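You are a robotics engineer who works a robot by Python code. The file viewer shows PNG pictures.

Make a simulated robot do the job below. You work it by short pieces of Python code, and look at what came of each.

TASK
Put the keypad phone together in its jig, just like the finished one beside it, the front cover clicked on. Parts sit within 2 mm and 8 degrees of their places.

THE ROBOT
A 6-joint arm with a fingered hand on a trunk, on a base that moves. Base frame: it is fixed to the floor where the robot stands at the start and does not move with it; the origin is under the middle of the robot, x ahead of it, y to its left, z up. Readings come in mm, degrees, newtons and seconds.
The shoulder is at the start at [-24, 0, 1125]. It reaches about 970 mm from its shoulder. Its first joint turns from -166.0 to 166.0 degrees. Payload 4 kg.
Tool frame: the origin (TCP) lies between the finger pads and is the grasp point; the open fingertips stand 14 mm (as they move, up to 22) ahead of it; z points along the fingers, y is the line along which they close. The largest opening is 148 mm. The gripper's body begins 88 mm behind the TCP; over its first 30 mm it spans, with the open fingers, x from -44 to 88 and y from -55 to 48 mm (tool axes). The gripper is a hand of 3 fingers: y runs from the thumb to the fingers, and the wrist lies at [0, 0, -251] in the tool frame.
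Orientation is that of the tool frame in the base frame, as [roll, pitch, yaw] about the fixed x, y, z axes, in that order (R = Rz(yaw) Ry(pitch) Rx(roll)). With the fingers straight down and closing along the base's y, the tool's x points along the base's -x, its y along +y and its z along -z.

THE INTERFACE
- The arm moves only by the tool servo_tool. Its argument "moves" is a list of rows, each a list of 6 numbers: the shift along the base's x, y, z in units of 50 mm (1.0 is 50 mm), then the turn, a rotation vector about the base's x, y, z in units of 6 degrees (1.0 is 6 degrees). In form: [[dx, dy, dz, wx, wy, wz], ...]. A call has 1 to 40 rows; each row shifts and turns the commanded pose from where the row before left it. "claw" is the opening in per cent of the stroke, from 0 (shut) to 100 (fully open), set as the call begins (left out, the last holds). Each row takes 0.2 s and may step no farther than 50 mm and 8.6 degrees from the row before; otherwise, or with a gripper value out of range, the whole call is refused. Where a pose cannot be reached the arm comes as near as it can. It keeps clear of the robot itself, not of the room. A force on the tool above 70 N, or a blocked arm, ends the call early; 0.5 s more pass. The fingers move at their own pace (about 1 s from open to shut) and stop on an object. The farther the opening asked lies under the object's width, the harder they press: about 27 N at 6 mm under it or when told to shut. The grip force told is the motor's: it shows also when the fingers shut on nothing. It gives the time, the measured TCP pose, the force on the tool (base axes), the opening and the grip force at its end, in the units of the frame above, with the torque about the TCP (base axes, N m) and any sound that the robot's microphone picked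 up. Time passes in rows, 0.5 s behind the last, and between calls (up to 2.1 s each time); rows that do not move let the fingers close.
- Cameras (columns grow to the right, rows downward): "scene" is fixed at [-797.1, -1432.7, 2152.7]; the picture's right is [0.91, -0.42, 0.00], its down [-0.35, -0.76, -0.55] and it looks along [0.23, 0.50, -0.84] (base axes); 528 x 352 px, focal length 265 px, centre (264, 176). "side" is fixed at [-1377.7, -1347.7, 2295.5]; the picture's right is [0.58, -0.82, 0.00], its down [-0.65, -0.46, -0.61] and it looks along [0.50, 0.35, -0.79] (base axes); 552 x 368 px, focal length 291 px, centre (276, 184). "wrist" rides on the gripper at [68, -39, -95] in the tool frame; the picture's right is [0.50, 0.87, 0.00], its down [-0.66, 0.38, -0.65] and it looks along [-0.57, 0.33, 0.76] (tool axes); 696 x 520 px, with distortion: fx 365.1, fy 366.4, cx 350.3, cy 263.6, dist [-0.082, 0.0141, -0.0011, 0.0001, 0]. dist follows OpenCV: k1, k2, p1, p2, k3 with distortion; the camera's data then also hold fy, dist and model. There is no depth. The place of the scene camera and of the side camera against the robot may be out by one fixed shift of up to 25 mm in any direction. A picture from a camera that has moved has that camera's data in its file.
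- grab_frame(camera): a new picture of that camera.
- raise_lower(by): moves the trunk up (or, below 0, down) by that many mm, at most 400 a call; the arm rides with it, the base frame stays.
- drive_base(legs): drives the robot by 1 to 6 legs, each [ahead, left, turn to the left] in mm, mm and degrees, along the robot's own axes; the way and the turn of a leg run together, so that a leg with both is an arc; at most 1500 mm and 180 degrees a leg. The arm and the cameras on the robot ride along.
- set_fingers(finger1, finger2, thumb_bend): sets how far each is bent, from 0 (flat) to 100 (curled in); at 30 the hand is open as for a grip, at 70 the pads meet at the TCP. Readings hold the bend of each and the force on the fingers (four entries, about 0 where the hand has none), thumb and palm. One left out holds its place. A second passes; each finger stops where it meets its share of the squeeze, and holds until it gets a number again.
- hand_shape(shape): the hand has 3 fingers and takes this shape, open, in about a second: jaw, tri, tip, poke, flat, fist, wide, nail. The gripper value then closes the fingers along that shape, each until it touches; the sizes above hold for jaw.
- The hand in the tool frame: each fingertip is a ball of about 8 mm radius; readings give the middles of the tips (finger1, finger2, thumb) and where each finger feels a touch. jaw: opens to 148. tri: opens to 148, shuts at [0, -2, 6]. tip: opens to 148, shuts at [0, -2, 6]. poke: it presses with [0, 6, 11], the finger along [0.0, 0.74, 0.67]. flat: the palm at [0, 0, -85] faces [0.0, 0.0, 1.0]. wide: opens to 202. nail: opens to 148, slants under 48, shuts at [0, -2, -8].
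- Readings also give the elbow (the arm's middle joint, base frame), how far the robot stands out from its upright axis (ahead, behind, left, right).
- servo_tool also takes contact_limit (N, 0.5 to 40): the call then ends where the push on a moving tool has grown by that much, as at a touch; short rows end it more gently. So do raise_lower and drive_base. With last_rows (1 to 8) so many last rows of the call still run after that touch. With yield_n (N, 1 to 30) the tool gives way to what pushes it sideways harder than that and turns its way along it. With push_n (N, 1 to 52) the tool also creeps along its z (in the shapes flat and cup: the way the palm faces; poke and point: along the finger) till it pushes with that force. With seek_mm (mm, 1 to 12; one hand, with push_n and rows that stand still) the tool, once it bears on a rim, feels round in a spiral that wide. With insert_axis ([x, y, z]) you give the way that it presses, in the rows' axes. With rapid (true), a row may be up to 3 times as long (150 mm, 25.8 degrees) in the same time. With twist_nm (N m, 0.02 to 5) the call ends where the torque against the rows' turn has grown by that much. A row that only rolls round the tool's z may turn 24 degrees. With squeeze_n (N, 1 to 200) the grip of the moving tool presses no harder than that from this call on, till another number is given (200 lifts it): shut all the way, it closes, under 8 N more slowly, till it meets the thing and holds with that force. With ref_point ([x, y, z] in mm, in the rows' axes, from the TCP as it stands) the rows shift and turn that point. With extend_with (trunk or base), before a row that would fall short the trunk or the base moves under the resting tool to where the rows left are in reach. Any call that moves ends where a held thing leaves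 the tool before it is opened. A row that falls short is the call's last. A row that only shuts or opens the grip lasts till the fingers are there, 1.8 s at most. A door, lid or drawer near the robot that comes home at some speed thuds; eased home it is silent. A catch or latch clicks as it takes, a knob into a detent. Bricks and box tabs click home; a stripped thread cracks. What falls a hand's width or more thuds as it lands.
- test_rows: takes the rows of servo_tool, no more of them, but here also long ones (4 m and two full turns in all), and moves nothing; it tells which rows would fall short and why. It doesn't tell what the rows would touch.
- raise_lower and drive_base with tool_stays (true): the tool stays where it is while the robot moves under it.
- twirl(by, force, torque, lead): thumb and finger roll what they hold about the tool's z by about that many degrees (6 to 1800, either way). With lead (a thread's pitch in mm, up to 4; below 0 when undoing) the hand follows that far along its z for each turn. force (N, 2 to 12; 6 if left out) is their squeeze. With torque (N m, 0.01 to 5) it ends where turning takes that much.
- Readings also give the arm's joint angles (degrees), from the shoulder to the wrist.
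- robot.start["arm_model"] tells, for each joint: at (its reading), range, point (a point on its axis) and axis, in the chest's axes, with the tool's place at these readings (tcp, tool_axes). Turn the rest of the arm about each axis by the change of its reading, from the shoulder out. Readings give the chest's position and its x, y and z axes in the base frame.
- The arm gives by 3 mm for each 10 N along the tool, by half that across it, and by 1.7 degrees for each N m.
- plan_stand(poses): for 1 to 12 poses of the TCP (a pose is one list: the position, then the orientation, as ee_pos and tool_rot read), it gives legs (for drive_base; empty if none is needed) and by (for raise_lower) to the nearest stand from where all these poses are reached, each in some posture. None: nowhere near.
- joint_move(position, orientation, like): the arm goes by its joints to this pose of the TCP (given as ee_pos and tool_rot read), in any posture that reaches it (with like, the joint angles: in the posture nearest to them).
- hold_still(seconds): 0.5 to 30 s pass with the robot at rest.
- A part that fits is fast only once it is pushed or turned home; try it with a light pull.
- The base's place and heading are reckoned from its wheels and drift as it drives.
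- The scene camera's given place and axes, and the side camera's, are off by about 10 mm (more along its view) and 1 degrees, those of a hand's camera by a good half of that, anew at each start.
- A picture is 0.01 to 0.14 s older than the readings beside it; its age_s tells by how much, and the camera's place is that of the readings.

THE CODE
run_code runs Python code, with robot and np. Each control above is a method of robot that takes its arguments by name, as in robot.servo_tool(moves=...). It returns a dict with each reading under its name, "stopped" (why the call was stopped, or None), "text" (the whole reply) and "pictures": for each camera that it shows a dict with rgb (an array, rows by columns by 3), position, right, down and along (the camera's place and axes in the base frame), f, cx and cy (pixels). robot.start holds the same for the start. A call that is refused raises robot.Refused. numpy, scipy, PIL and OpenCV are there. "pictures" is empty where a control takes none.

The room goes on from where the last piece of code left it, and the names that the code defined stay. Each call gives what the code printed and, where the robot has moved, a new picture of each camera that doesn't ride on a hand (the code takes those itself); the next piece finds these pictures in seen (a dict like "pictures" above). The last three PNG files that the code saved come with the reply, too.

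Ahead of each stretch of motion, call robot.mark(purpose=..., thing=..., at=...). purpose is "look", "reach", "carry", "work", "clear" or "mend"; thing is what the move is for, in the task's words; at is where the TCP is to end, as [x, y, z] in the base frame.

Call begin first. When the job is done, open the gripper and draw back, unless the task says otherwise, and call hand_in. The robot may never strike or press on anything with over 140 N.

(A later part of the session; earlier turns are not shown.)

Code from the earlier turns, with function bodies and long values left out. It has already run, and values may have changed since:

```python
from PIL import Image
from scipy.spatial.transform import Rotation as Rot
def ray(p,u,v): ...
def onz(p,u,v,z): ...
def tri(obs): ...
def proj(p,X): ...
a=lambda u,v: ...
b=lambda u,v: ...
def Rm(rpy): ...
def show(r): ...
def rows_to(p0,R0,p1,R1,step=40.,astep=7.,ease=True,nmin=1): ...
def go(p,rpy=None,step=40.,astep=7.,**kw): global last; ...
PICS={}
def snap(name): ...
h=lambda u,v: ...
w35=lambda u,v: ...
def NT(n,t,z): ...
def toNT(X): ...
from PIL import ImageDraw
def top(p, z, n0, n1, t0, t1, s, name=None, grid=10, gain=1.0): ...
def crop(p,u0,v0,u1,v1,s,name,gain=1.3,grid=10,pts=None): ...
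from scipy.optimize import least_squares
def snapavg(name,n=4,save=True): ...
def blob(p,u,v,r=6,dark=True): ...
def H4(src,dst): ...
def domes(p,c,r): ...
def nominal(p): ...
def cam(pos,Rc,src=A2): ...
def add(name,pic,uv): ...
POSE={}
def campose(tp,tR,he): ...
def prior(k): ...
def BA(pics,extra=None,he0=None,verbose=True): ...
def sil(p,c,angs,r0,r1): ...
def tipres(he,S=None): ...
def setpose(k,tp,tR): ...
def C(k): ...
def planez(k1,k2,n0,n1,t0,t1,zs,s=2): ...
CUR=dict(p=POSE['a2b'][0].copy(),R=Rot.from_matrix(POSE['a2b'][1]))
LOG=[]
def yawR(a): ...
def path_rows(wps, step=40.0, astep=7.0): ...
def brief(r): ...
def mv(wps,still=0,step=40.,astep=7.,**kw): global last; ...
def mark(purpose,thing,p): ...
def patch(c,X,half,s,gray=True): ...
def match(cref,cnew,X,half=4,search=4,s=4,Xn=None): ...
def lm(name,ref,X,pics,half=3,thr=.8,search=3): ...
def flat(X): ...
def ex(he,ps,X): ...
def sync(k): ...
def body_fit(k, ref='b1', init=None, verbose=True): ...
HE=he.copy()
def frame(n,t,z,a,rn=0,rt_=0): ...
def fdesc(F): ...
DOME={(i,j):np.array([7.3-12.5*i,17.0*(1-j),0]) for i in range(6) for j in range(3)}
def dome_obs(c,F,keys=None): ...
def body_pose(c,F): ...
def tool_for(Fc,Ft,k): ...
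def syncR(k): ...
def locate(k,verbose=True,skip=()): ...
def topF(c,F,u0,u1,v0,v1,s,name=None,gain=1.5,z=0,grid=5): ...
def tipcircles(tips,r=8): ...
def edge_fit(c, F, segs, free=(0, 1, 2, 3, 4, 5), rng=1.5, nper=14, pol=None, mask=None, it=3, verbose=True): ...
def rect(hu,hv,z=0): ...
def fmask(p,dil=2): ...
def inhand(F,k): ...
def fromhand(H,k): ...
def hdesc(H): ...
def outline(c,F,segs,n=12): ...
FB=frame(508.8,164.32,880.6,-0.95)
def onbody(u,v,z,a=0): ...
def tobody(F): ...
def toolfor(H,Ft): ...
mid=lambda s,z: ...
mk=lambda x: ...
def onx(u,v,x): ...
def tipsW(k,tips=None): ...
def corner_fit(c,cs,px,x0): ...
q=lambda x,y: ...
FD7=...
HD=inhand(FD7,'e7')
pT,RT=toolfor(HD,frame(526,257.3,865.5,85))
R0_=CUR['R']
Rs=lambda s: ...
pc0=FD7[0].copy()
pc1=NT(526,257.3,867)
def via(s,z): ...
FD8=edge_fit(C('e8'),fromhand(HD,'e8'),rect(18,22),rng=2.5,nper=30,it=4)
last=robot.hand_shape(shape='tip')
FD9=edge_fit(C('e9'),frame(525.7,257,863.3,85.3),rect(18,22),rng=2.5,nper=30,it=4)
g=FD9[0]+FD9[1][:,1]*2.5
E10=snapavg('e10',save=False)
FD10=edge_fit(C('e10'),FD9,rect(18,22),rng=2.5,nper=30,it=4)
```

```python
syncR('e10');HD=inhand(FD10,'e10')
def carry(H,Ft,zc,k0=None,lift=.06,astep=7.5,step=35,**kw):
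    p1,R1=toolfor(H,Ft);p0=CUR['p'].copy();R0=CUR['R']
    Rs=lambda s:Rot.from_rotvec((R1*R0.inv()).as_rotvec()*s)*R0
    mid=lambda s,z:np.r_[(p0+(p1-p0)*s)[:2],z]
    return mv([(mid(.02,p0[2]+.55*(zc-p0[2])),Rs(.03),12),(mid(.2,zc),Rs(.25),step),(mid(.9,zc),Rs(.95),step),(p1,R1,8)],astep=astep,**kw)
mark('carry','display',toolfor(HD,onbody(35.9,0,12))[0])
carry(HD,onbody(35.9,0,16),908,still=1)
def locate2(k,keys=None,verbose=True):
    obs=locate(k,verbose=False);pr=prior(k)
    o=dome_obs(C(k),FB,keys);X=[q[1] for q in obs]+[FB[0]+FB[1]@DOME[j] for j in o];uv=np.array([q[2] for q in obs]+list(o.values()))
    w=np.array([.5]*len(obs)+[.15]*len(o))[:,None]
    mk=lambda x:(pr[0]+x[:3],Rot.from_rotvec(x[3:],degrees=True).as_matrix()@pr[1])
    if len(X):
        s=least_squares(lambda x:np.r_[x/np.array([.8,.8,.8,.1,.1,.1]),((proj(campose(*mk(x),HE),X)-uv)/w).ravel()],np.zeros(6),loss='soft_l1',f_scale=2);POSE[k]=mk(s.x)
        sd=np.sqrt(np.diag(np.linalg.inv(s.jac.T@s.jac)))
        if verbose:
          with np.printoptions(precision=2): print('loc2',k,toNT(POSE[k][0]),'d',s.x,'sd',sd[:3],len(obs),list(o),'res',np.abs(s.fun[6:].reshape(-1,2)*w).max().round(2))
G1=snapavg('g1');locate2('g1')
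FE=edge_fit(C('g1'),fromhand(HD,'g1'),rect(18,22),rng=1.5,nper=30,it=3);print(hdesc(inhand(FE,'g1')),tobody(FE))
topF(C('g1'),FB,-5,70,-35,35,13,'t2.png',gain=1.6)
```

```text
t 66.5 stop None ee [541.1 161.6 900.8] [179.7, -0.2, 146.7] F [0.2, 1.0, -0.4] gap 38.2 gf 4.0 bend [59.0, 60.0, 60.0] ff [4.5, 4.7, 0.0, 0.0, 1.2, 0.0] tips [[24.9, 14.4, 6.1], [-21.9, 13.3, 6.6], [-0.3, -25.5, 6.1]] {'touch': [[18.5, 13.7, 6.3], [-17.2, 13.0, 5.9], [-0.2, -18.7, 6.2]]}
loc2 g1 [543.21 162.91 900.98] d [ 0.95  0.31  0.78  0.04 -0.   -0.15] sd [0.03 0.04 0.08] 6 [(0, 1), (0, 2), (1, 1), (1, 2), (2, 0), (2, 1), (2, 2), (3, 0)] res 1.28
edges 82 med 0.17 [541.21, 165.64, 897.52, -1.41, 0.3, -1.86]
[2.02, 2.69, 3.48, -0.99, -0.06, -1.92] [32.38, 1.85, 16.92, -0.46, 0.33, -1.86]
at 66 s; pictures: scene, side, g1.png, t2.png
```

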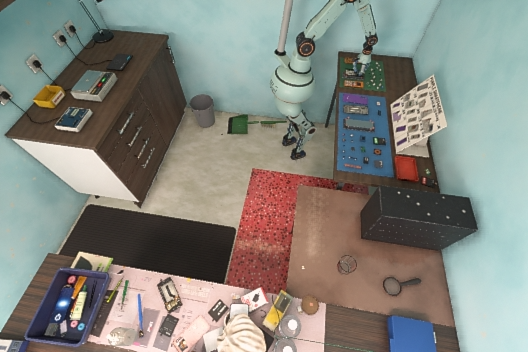

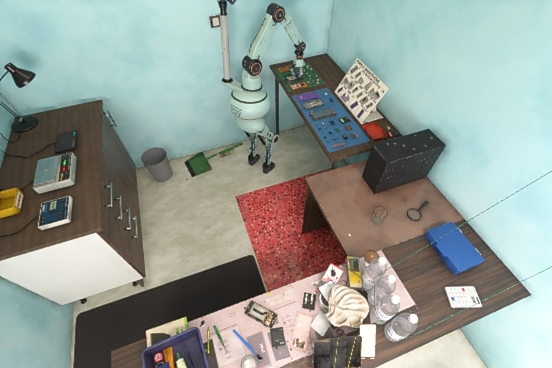

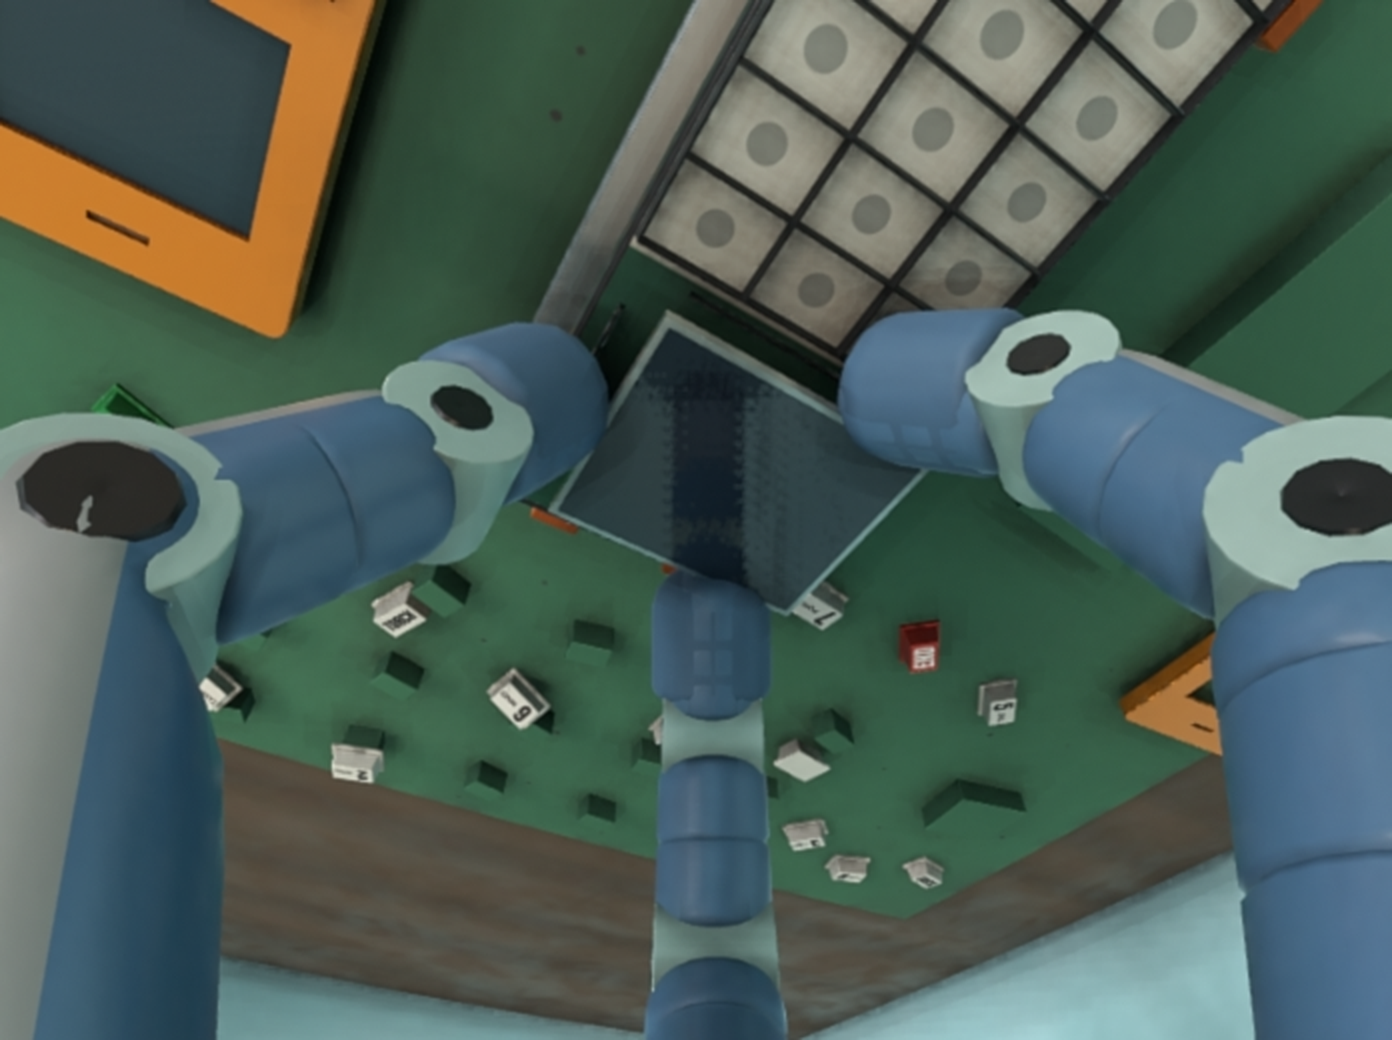

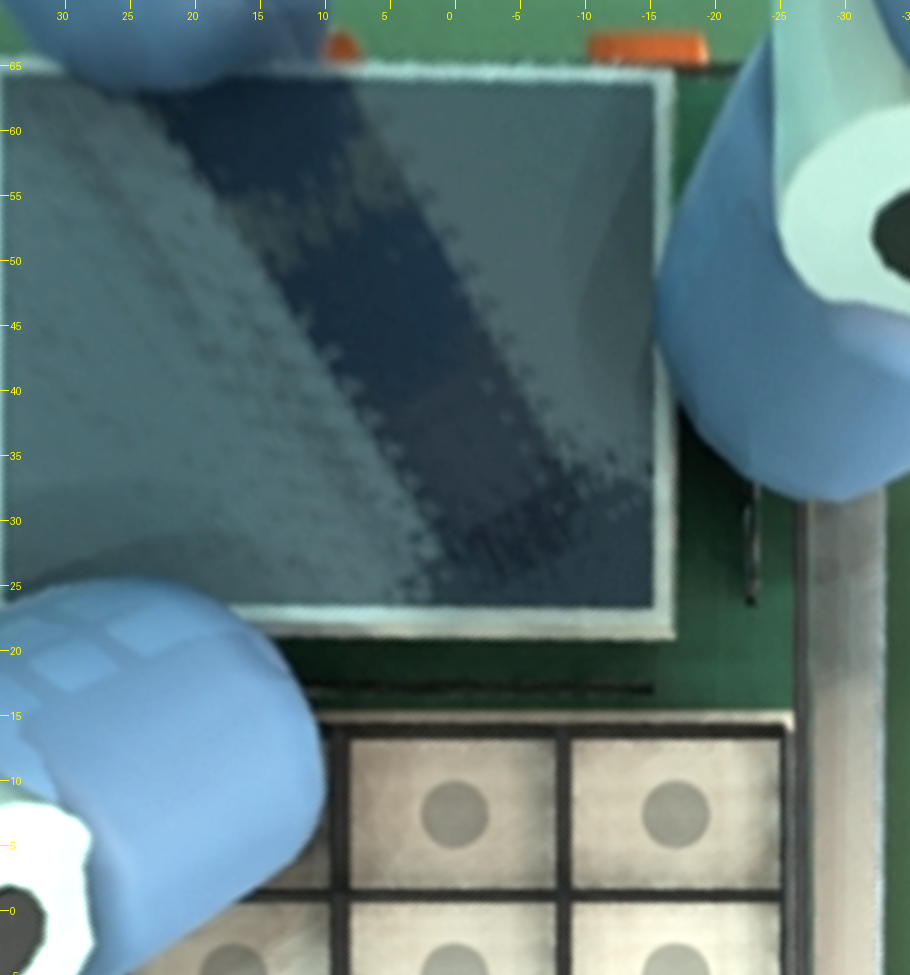

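```python
def dfit(k,F,rng=.8): return edge_fit(C(k),F,rect(17,21),pol=-1,rng=rng,nper=30,it=3)
FE=dfit('g1',FE);print(tobody(FE));HD=inhand(FE,'g1');syncR('g1')
p1,R1=toolfor(HD,onbody(35.9,0,13.6))
mv([(p1+[0,0,1.5],R1,3),(p1,R1,2)],still=2,squeeze_n=1.5)
G2=snapavg('g2',save=False);locate2('g2')
FE=dfit('g2',fromhand(HD,'g2'),1.2);print(hdesc(inhand(FE,'g2')),tobody(FE))
crop(G2,150,100,560,400,3.4,'c1.png',gain=1.6,grid=20,pts=tipcircles(last['fingertips'])+outline(C('g2'),FE,rect(17,21)))
```

```text
edges 91 med 0.1 [542.4, 166.07, 896.6, -1.09, 0.88, -0.6]
[33.57, 2.31, 16.0, -0.14, 0.89, -0.59]
t 67.7 stop None ee [545.1 159.1 898.3] [-179.8, -0.5, 146.6] F [-0.1, -0.7, -0.1] gap 38.8 gf 1.0 bend [59.0, 60.0, 59.0] ff [1.8, 1.7, 0.0, 0.0, 0.8, 0.1] tips [[25.2, 13.9, 6.2], [-23.2, 12.5, 6.4], [0.5, -26.1, 5.3]] {'mean force': [0.14, 0.24, -0.04], 'touch': [[19.5, 13.9, 5.2], [-16.6, 11.4, 5.5], [-0.5, -19.7, 5.2]]}
loc2 g2 [546.69 159.48 898.98] d [-0.4   0.15  0.43 -0.01  0.   -0.08] sd [0.03 0.04 0.08] 7 [(0, 2), (1, 1), (1, 2), (2, 0), (2, 1), (2, 2), (3, 0)] res 0.75
edges 96 med 0.12 [545.93, 161.9, 894.18, -1.12, -0.74, 0.38]
[0.73, 2.43, 4.8, -0.79, -0.49, -0.08] [37.17, -1.81, 13.58, -0.17, -0.74, 0.36]
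at 68 s; pictures: scene, side, c1.png
```

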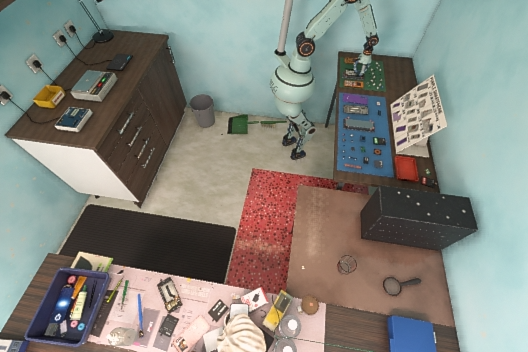

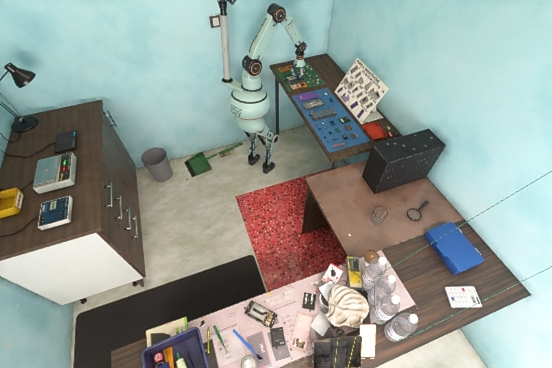

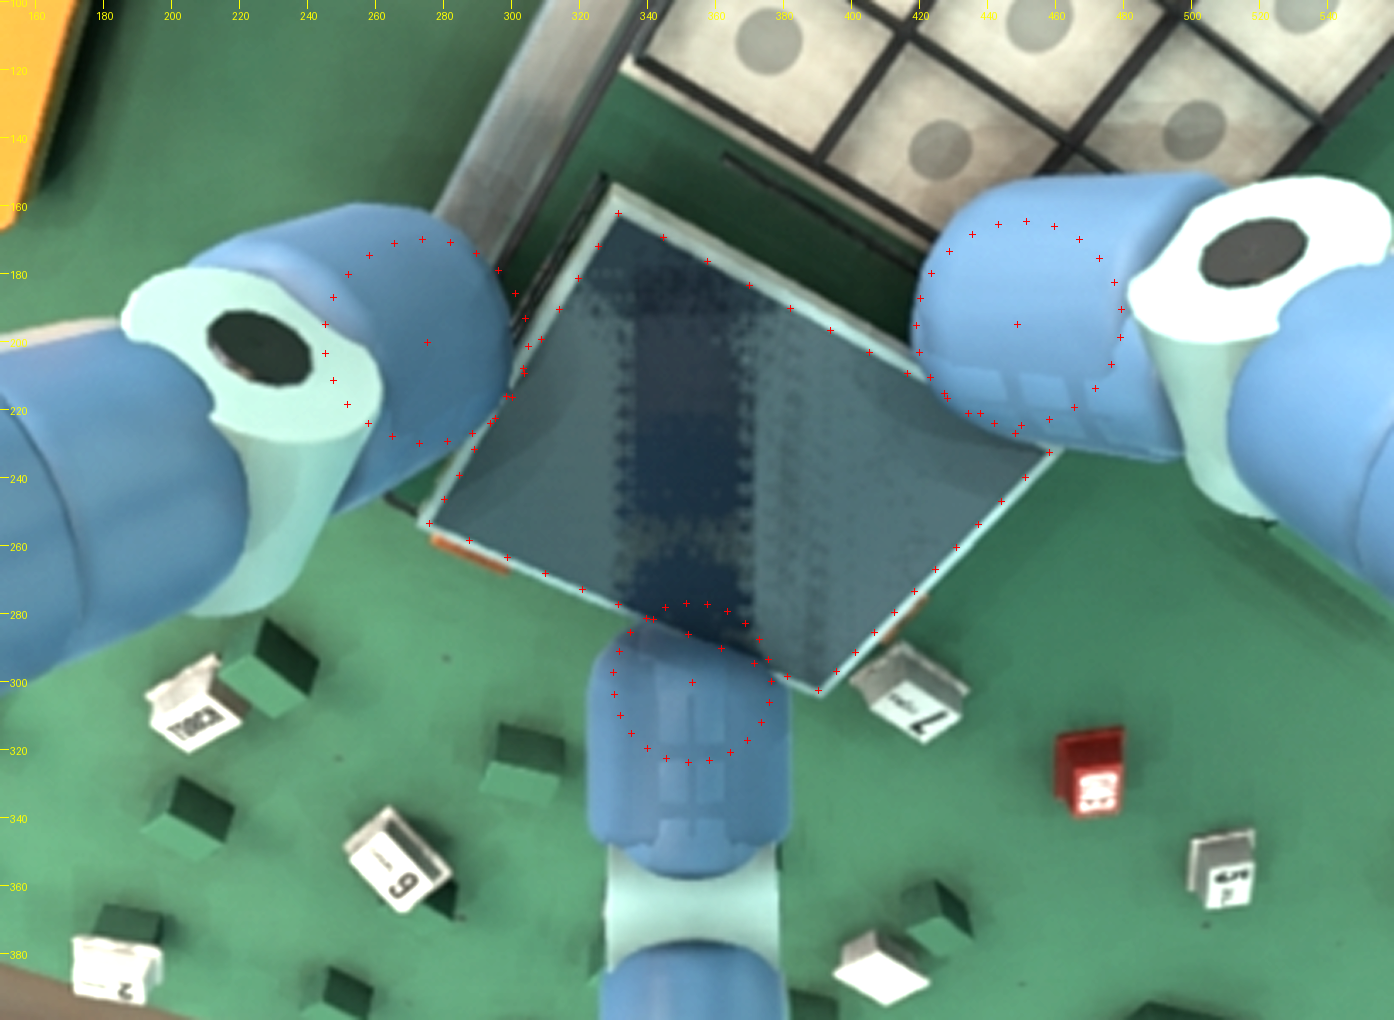

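```python
cum=np.zeros(3);Rc=Rot.identity()
for i,L in enumerate(LOG):
    for r in L[4]:
        cum=cum+np.array(r[:3])*50;Rc=Rot.from_rotvec(np.array(r[3:])*6,degrees=True)*Rc
    ks=[k for k in POSE if 'ee' in PICS[k] and np.allclose(PICS[k]['ee'],L[2],atol=.25)]
    d=np.array([r[:3] for r in L[4]]).sum(0)*50
    print(i,len(L[4]),'cmd',toNT(d),'ee-cum',toNT(np.array(L[2])-cum),[(k,toNT(POSE[k][0]-cum),toNT(nominal(PICS[k])[0]-cum),(Rot.from_matrix(POSE[k][1])*Rc.inv()).as_euler('xyz',degrees=True).round(2).tolist()) for k in ks[:1]])
```

```text
0 5 cmd [ 50.1 117.9 -80.7] ee-cum [ 442.6  151.6 1006. ] [('b1', array([ 443.1,  151.3, 1006. ]), array([ 444.4,  151.4, 1005.6]), [-179.79, -0.03, 167.68])]
1 4 cmd [  3.8   5.1 -54.1] ee-cum [ 442.9  151.8 1006.1] [('b2', array([ 444. ,  152.1, 1005.7]), array([ 444.6,  153.8, 1006.2]), [-179.86, 0.06, 167.3])]
2 5 cmd [0. 0. 0.] ee-cum [ 442.8  151.6 1006.3] [('b2', array([ 444. ,  152.1, 1005.7]), array([ 444.6,  153.8, 1006.2]), [-179.86, 0.06, 167.3])]
3 9 cmd [ 13.7 -95.2  19.8] ee-cum [ 442.5  151.2 1005.3] [('b3', array([ 443.7,  152.1, 1005.2]), array([ 445.3,  152.8, 1005.5]), [179.67, -0.05, 171.85])]
4 12 cmd [ -1.6   1.2 -12.4] ee-cum [ 442.6  151.3 1009.3] [('b4', array([ 443.7,  152.2, 1009.5]), array([ 443.9,  152.7, 1008.9]), [-176.09, 0.06, 174.51])]
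5 2 cmd [ 0.   0.  -0.7] ee-cum [ 442.6  151.3 1009.7] []
6 3 cmd [0. 0. 0.] ee-cum [ 442.6  151.8 1009.1] [('b5', array([ 443.8,  152.2, 1008.9]), array([ 445.1,  152.4, 1009.7]), [-176.07, 0.17, 174.55])]
7 4 cmd [ 0.  0. 45.] ee-cum [ 444.2  149.9 1010.4] [('b6', array([ 445.3,  151.9, 1011.2]), array([ 446.9,  152.3, 1010.4]), [-179.05, -0.13, 177.0])]
8 7 cmd [134.4 157.5 -28.1] ee-cum [ 442.6  151.5 1009.9] [('d1', array([ 442.6,  152.9, 1010.3]), array([ 444.5,  153. , 1010.4]), [179.95, 0.09, -162.16])]
9 5 cmd [  2.5  -1.2 -31.1] ee-cum [ 441.7  151.1 1008.2] [('d2', array([ 442.7,  151.1, 1008.5]), array([ 444.3,  151.9, 1006.5]), [-179.95, 0.27, -162.32])]
10 10 cmd [ -0.1   1.7 -14.2] ee-cum [ 442.4  152.1 1010.8] [('d3', array([ 443.3,  152.7, 1012. ]), array([ 443.8,  151.9, 1012. ]), [179.69, 0.16, -163.13])]
11 3 cmd [-0.5 -1.5  2.9] ee-cum [ 444.6  151.2 1011.8] []
12 8 cmd [0. 0. 0.] ee-cum [ 444.4  151.5 1012.1] [('d4', array([ 445. ,  152.7, 1011.6]), array([ 446.4,  152.6, 1011.1]), [-179.21, 0.0, -162.29])]
13 4 cmd [0. 0. 0.] ee-cum [ 444.4  151.5 1012.2] [('d4', array([ 445. ,  152.7, 1011.6]), array([ 446.4,  152.6, 1011.1]), [-179.21, 0.0, -162.29])]
14 3 cmd [0. 0. 5.] ee-cum [ 443.9  151.7 1010.4] [('d6', array([ 444.4,  152.4, 1010. ]), array([ 446.2,  151.5, 1010.1]), [-179.18, -0.02, -162.31])]
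15 2 cmd [0. 0. 8.] ee-cum [ 443.5  151.2 1010.3] [('d7', array([ 443.7,  151.8, 1010. ]), array([ 444.7,  151.9, 1010. ]), [-179.08, -0.12, -162.19])]
16 14 cmd [-100.4 -172.    17.5] ee-cum [ 501.1  247.4 1026. ] [('e1', array([ 501.2,  247.4, 1025.1]), array([ 502.4,  248.4, 1024.4]), [-178.89, 2.16, -179.0])]
17 8 cmd [-18.6 -15.  -22. ] ee-cum [ 501.4  246.3 1026.3] [('e2', array([ 501.5,  246.7, 1027.1]), array([ 503.2,  247.2, 1026.5]), [-178.85, 1.87, -119.43])]
18 8 cmd [  0.5   0.9 -15.2] ee-cum [ 499.8  246.7 1029.2] [('e3', array([ 500.9,  246.3, 1028.1]), array([ 501.6,  247.8, 1027. ]), [-178.88, 1.91, -119.58])]
19 1 cmd [-0.6  0.6 -0.7] ee-cum [ 500.5  246.1 1029.8] [('e3', array([ 501.5,  245.8, 1028.8]), array([ 502.1,  247.2, 1027.7]), [-178.88, 1.91, -119.58])]
20 1 cmd [-0.7  0.7  1.9] ee-cum [ 501.8  245.6 1028.6] []
21 1 cmd [-1.   1.1  0.9] ee-cum [ 500.6  245.3 1027.4] [('e6', array([ 501.2,  245.7, 1028. ]), array([ 503. ,  246.4, 1027.3]), [-178.85, 1.83, -119.62])]
22 3 cmd [0. 0. 5.] ee-cum [ 500.9  246.4 1027.6] [('e7', array([ 501. ,  246.8, 1027.8]), array([ 501.8,  248.4, 1026.5]), [-178.88, 1.98, -119.65])]
23 10 cmd [-30.4   0.8  -0.1] ee-cum [ 500.5  247.1 1027. ] [('e8', array([ 500.8,  246.6, 1027.8]), array([ 500.7,  247.8, 1027.3]), [-179.9, 8.91, -26.47])]
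24 2 cmd [ 0.  0. -2.] ee-cum [ 499.4  246.5 1027.6] []
25 6 cmd [-26.1  12.8  32.5] ee-cum [ 500.4  247.6 1026.6] []
26 3 cmd [-0.  -4.7  0. ] ee-cum [ 500.9  245.9 1027.6] []
27 5 cmd [  0.   0. -20.] ee-cum [ 499.5  247.1 1028. ] [('e9', array([ 500.6,  246. , 1028.3]), array([ 500.7,  247.4, 1028.2]), [-177.8, 0.6, -19.13])]
28 6 cmd [ -2.3   0.5 -17.1] ee-cum [ 500.5  247.9 1027.3] []
29 7 cmd [0. 0. 0.] ee-cum [ 500.3  247.7 1027.6] [('e10', array([ 501.9,  247.2, 1027.6]), array([ 502.8,  247.8, 1027.2]), [-177.73, -0.07, -18.35])]
30 18 cmd [ 20.9 -96.9  32.9] ee-cum [ 497.3  247.3 1027.7] [('g1', array([ 499.4,  248.7, 1027.9]), array([ 500.3,  248.5, 1026.5]), [179.22, 2.03, 170.62])]
31 5 cmd [ 2.3 -2.3 -2.4] ee-cum [ 498.9  247.2 1027.6] [('g2', array([ 500.5,  247.5, 1028.3]), array([ 503. ,  248.1, 1028.1]), [-179.95, 2.39, 170.85])]
at 68 s; pictures: none, as the robot has not moved
```

```python
HD=inhand(FE,'g2');syncR('g2')
p1,R1=toolfor(HD,onbody(35.9,-.2,12.3));print(toNT(p1-CUR['p']))
mv([(p1,R1,3)],still=1)
G3=snapavg('g3',save=False);locate2('g3')
FE=dfit('g3',fromhand(HD,'g3'),1.2);print(hdesc(inhand(FE,'g3')),tobody(FE))
```

```text
[-1.3  1.6 -1.3]
t 68.6 stop None ee [545.2 159.2 896.9] [179.9, -0.1, 147.0] F [1.5, -0.5, 0.2] gap 38.9 gf 2.1 bend [59.0, 60.0, 59.0] ff [1.9, 2.5, 0.1, 0.0, 0.7, 0.0] tips [[25.2, 13.9, 6.2], [-23.2, 12.5, 6.4], [0.5, -26.1, 5.3]] {'touch': [[18.8, 13.9, 6.2], [-18.2, 11.7, 7.7], [0.1, -20.0, 4.9]]}
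loc2 g3 [545.72 160.83 897.8 ] d [ 0.16  1.17  0.57 -0.04  0.01 -0.02] sd [0.03 0.04 0.08] 7 [(0, 2), (1, 0), (1, 1), (1, 2), (2, 0), (2, 1), (2, 2), (3, 0)] res 0.93
edges 97 med 0.13 [544.91, 163.19, 893.19, -0.83, -0.23, 0.1]
[0.8, 2.34, 4.61, -0.76, -0.36, -0.03] [36.13, -0.54, 12.59, 0.12, -0.23, 0.09]
at 69 s; pictures: scene, side
```

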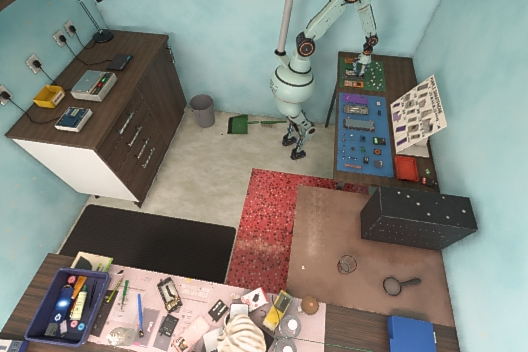

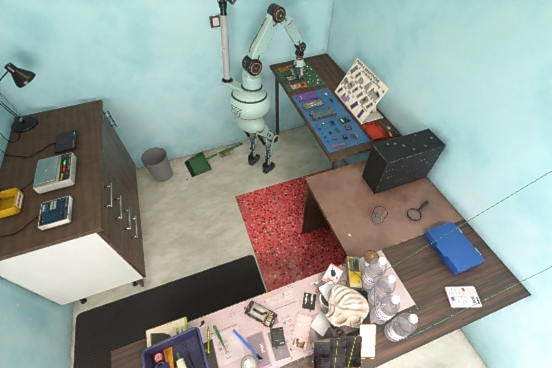

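```python
mark('clear','display',CUR['p'])
mv([],still=4,claw=32)
G4=snapavg('g4',save=False);locate2('g4')
FE=dfit('g4',onbody(35.9,0,2.8),2);print(tobody(FE))
crop(G4,150,100,560,400,3.4,'c1.png',gain=1.6,grid=20,pts=outline(C('g4'),FE,rect(17,21)))
```

```text
t 70.1 stop None ee [545.  159.2 896.8] [179.9, -0.2, 147.0] F [-0.4, -0.2, 0.0] gap 47.6 gf 0.2 bend [57.0, 57.0, 57.0] ff [0.3, 0.0, 0.0, 0.0, 0.1, 0.0] tips [[27.6, 15.5, 6.0], [-28.2, 14.3, 5.6], [-0.5, -31.4, 5.3]] {'mean force': [-0.1, 0.01, 0.3]}
loc2 g4 [545.56 160.76 897.77] d [ 0.12  1.11  0.62 -0.02  0.01 -0.  ] sd [0.03 0.03 0.07] 8 [(0, 1), (0, 2), (1, 1), (1, 2), (2, 0), (2, 1), (2, 2), (3, 0)] res 0.98
edges 112 med 0.13 [544.52, 165.19, 883.88, -1.66, 2.45, -0.07]
[35.7, 1.46, 3.28, -0.71, 2.46, -0.02]
at 70 s; pictures: scene, side, c1.png
```

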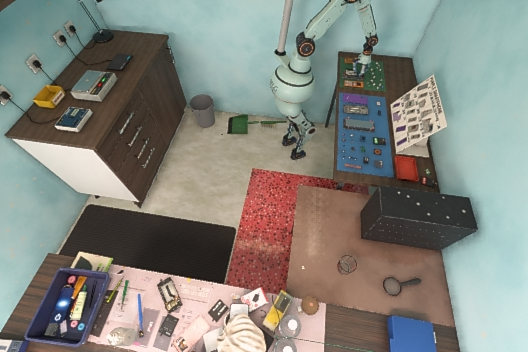

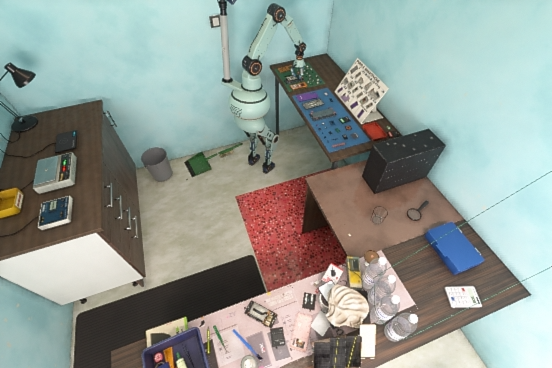

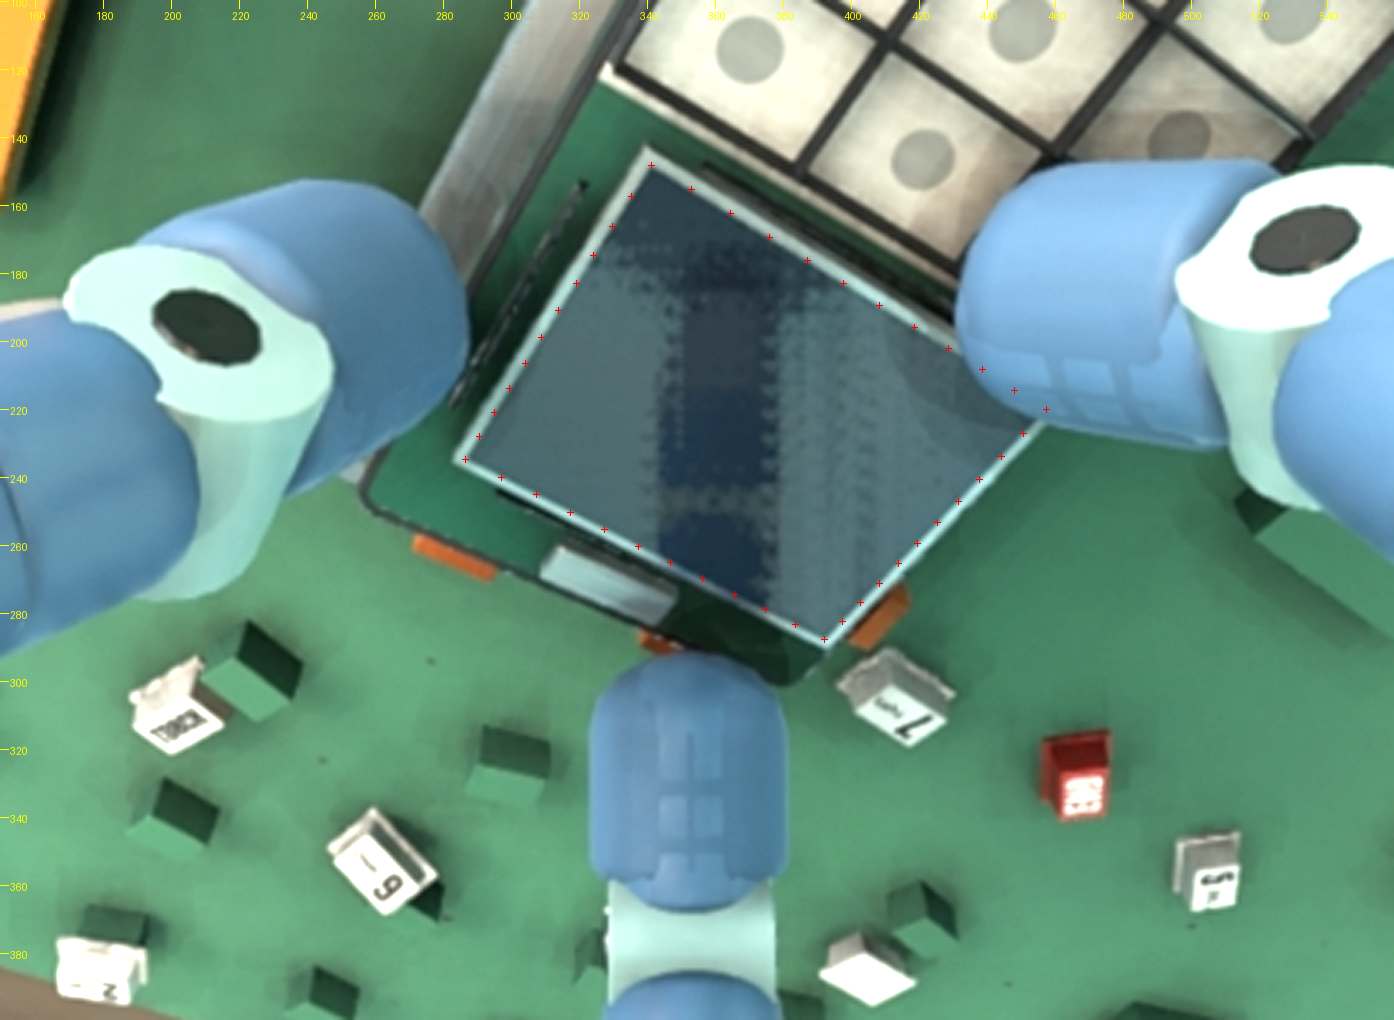

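```python
syncR('g4')
bp=lambda u,v,z:FB[0]+FB[1]@np.array([u,v,z],float)
Rb=yawR(-.95)
mark('mend','display',bp(63.6,12,15.8))
mv([(bp(37,-2.5,22),Rb,6),(bp(62,18.5,21.5),Rb,18),(bp(63.6,18,15.9),Rb,4),(bp(63.6,12,15.9),Rb,2)],still=0)
G5=snapavg('g5',save=False);locate2('g5');print((tipsW('g5')-FB[0])@FB[1])
FE=dfit('g5',onbody(35.9,0,2.5),2);print(tobody(FE))
crop(G5,250,0,690,330,3.2,'c1.png',gain=1.6,grid=20,pts=outline(C('g5'),FE,rect(17,21)))
```

```text
t 72.4 stop None ee [572.  175.1 896.1] [179.9, -0.1, 146.1] F [-0.2, -0.4, 0.4] gap 47.9 gf 0.1 bend [57.0, 57.0, 57.0] ff [0.0, 0.0, 0.0, 0.0, 0.1, 0.0] tips [[27.6, 15.5, 6.0], [-26.8, 16.3, 6.1], [-0.1, -32.1, 5.6]] {}
loc2 g5 [572.72 175.46 895.9 ] d [-0.22  0.1  -0.1  -0.01  0.02 -0.02] sd [0.06 0.12 0.26] 3 [(0, 0)] res 0.18
[[ 36.1  27.7   9.5]
 [ 90.5  28.5   9.2]
 [ 63.8 -19.9   9.6]]
edges 119 med 0.08 [544.49, 164.04, 882.93, -1.02, -0.07, 0.02]
[35.69, 0.31, 2.33, -0.07, -0.07, 0.02]
at 72 s; pictures: scene, side, c1.png
```

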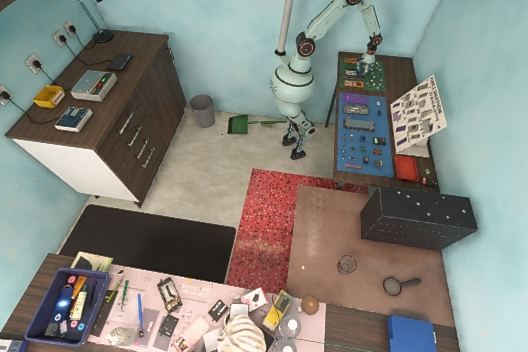

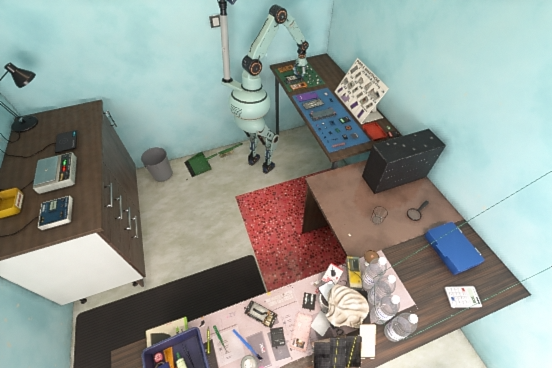

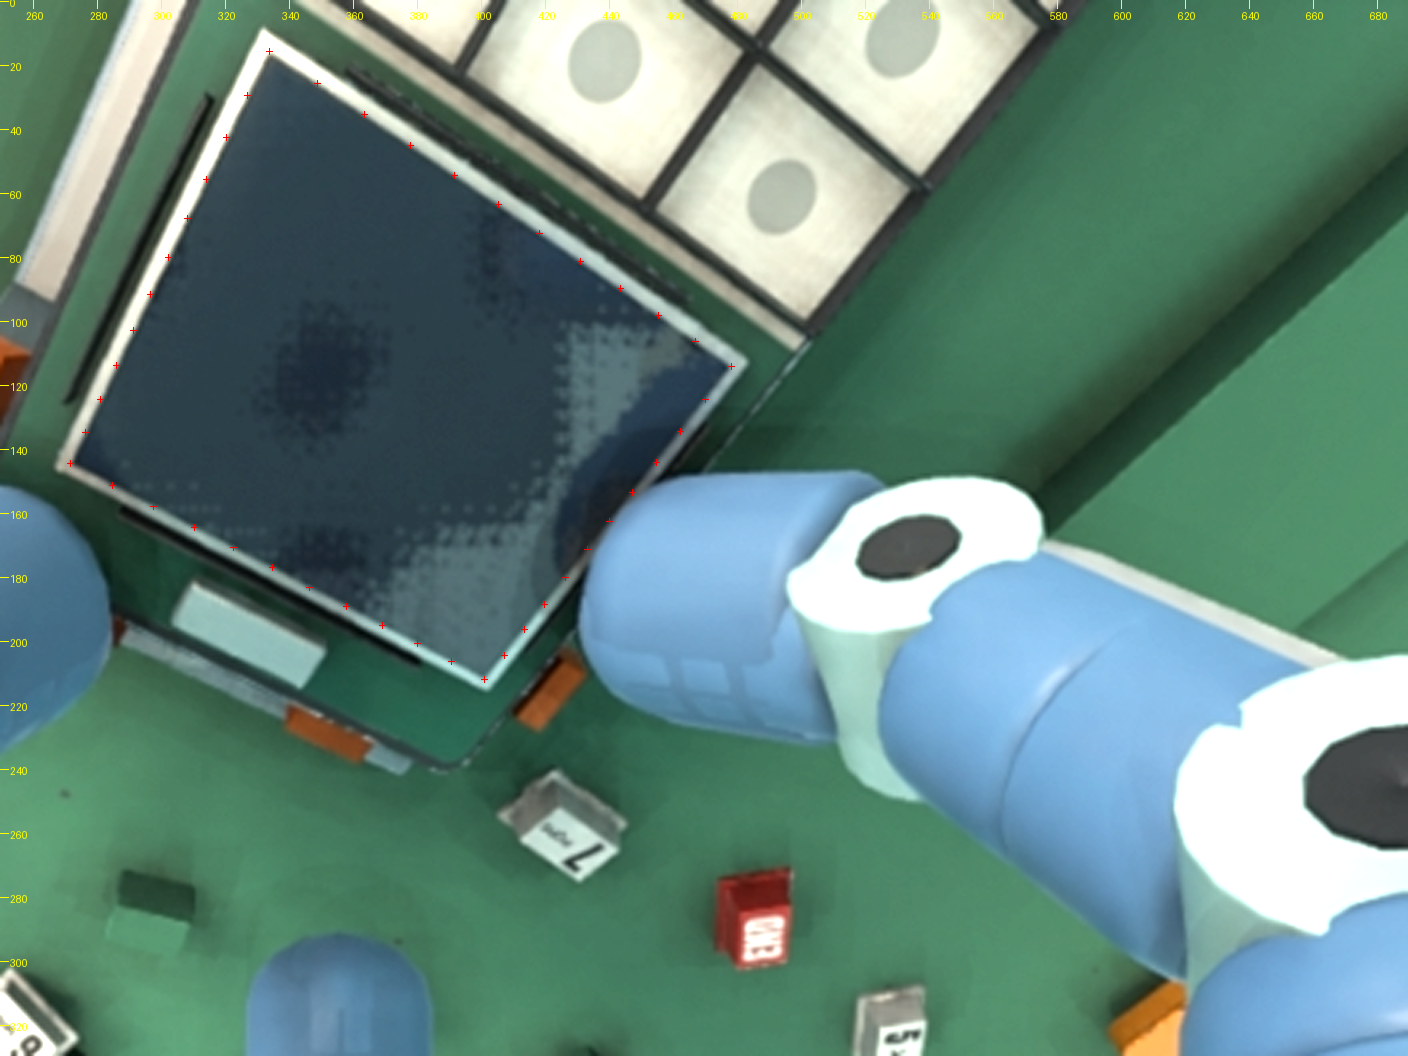

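```python
def cropX(k,X,half_px,s,gain=1.4,pts=None):
    u,v=proj(C(k),X)[0];u0=int(np.clip(u-half_px,0,696-2*half_px));v0=int(np.clip(v-half_px,0,520-2*half_px))
    I=crop(PICS[k],u0,v0,u0+2*half_px,v0+2*half_px,s,None,gain=gain,pts=pts);ImageDraw.Draw(I).text((2,I.size[1]-12),k,fill='cyan');return I
def sheet(ims,cols,name):
    w,h_=ims[0].size;S=Image.new('RGB',(w*cols,h_*int(np.ceil(len(ims)/cols))))
    for i,I in enumerate(ims): S.paste(I,((i%cols)*w,(i//cols)*h_))
    S.save(name)
X7=NT(587.5,220.3,855)
sheet([cropX(k,X7,45,6) for k in ('e1','e4','e8','g5')],2,'c1.png')
sheet([cropX('d1',NT(648,262,856),45,6),cropX('d3',NT(700,322,856),45,6),cropX('e1',NT(657,170,856),45,6),cropX('b3',NT(513,82,866),45,6)],2,'c2.png')
```

```text
at 72 s; pictures: c1.png, c2.png
```

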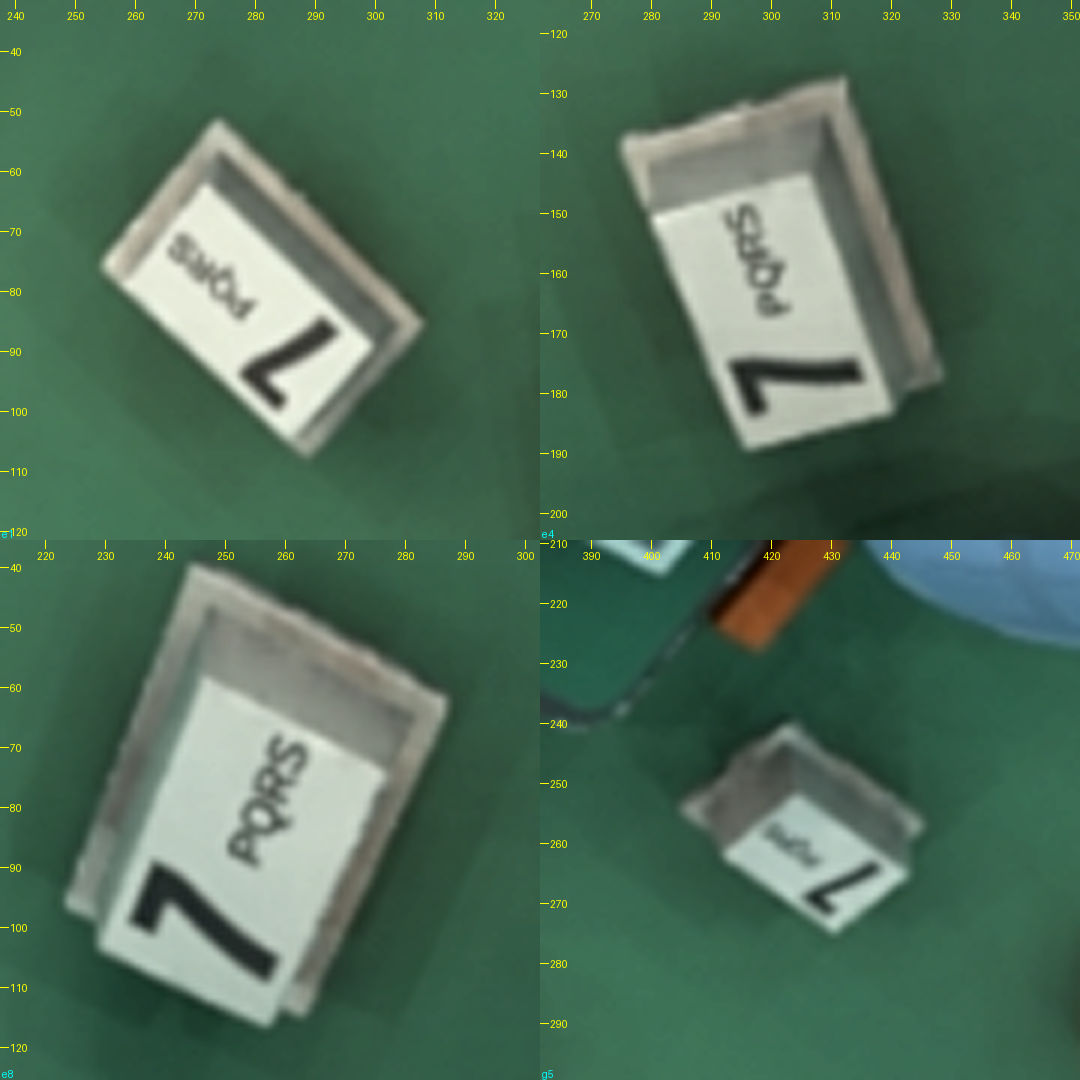

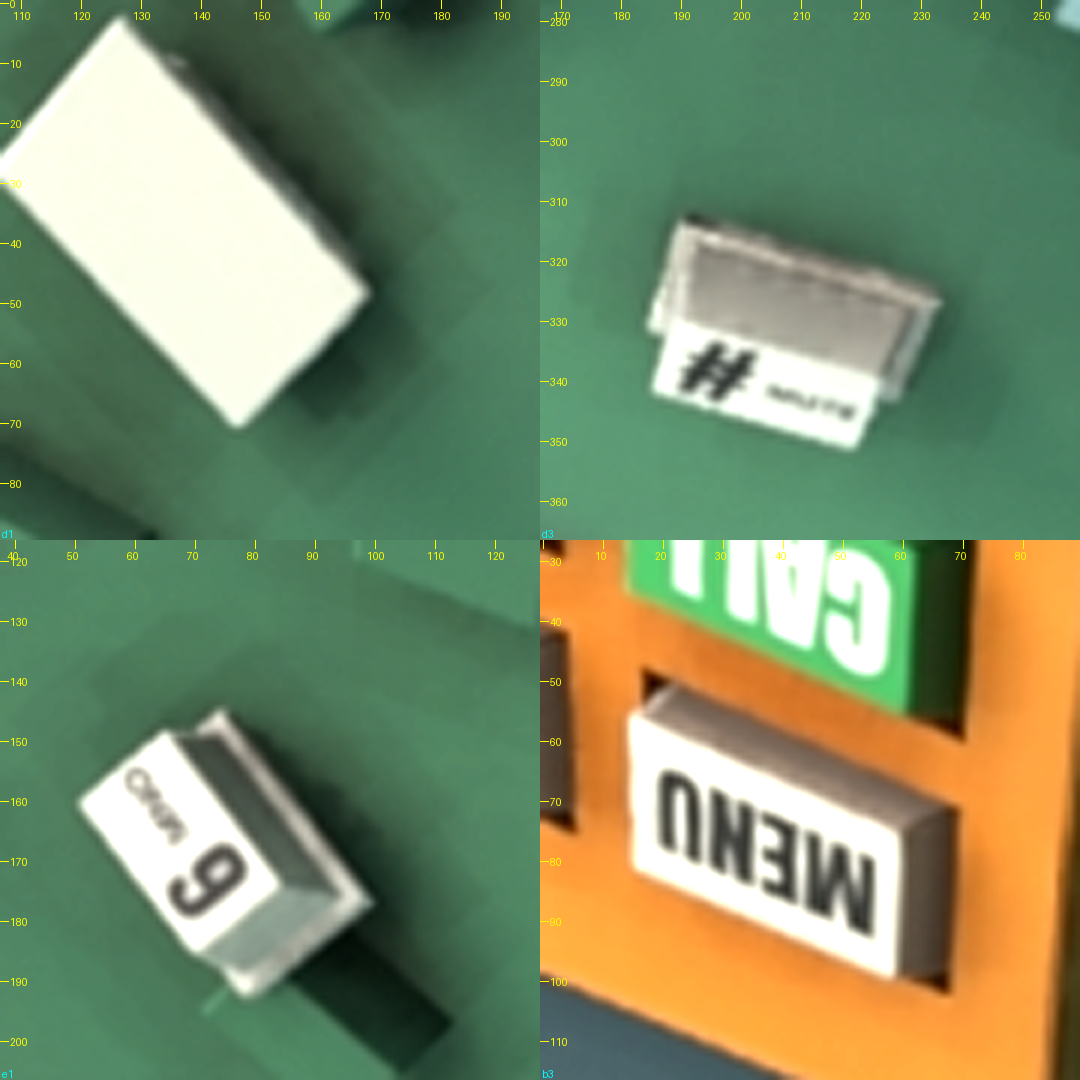

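```python
sg={'TL':(1,1),'BL':(-1,1),'BR':(-1,-1),'TR':(1,-1)}
ob={'e4':((270,591,120,33),{'t':{'TL':(747,449),'BL':(894,411),'BR':(808,174),'TR':(652,216)},'b':{'BR':(826,115)},'f':{'BR':(845,78),'TR':(621,139),'BL':(942,377)}}),
'e8':((220,45,40,567),{'t':{'TL':(97,947),'BL':(270,1027),'BR':(388,772),'TR':(202,676)},'b':{'TR':(210,606),'BR':(417,716)},'f':{'TR':(192,562),'BR':(448,702),'TL':(65,903),'BL':(303,1017)}}),
'e1':((240,15,40,51),{'t':{'TL':(289,440),'BL':(374,344),'BR':(206,184),'TR':(121,279)},'b':{'BR':(219,153),'BL':(396,327)},'f':{'BR':(219,119),'BL':(424,323),'TL':(306,457),'TR':(100,265)}}),
'g5':((390,591,210,543),{'t':{'TL':(835,934),'BL':(909,875),'BR':(797,795),'TR':(722,854)},'f':{'BR':(790,724),'BL':(925,827),'TR':(679,808)}})}
def f(x):
    dims={'t':(x[0],x[1],x[2]),'b':(x[3],x[4],.8),'f':(x[5],x[6],.4)};r=[]
    for i,(k,(o,d)) in enumerate(ob.items()):
        F=frame(x[7+3*i],x[8+3*i],852.2,x[9+3*i])
        for lv,cc in d.items():
            for nm,(px,py) in cc.items():
                a_,b_,z_=dims[lv];r+=list(proj(C(k),F[0]+F[1]@np.array([sg[nm][0]*a_,sg[nm][1]*b_,z_]))[0]-[o[0]+(px-o[1])/6,o[2]+(py-o[3])/6])
    return np.array(r)
s=least_squares(f,[3.7,6,5.5,4.2,6.5,5.2,7.5]+[587.5,220.3,-9]*4)
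with np.printoptions(precision=2): print(s.x[:7],s.x[7:].reshape(-1,3),np.abs(s.fun).max())
```

```text
[3.59 5.88 5.73 4.15 6.42 5.25 7.5 ] [[589.17 220.17 -10.05]
 [588.55 221.1  -10.02]
 [589.35 220.13 -10.33]
 [589.61 221.25 -10.79]] 0.8890095204567103
at 72 s; pictures: none, as the robot has not moved
```

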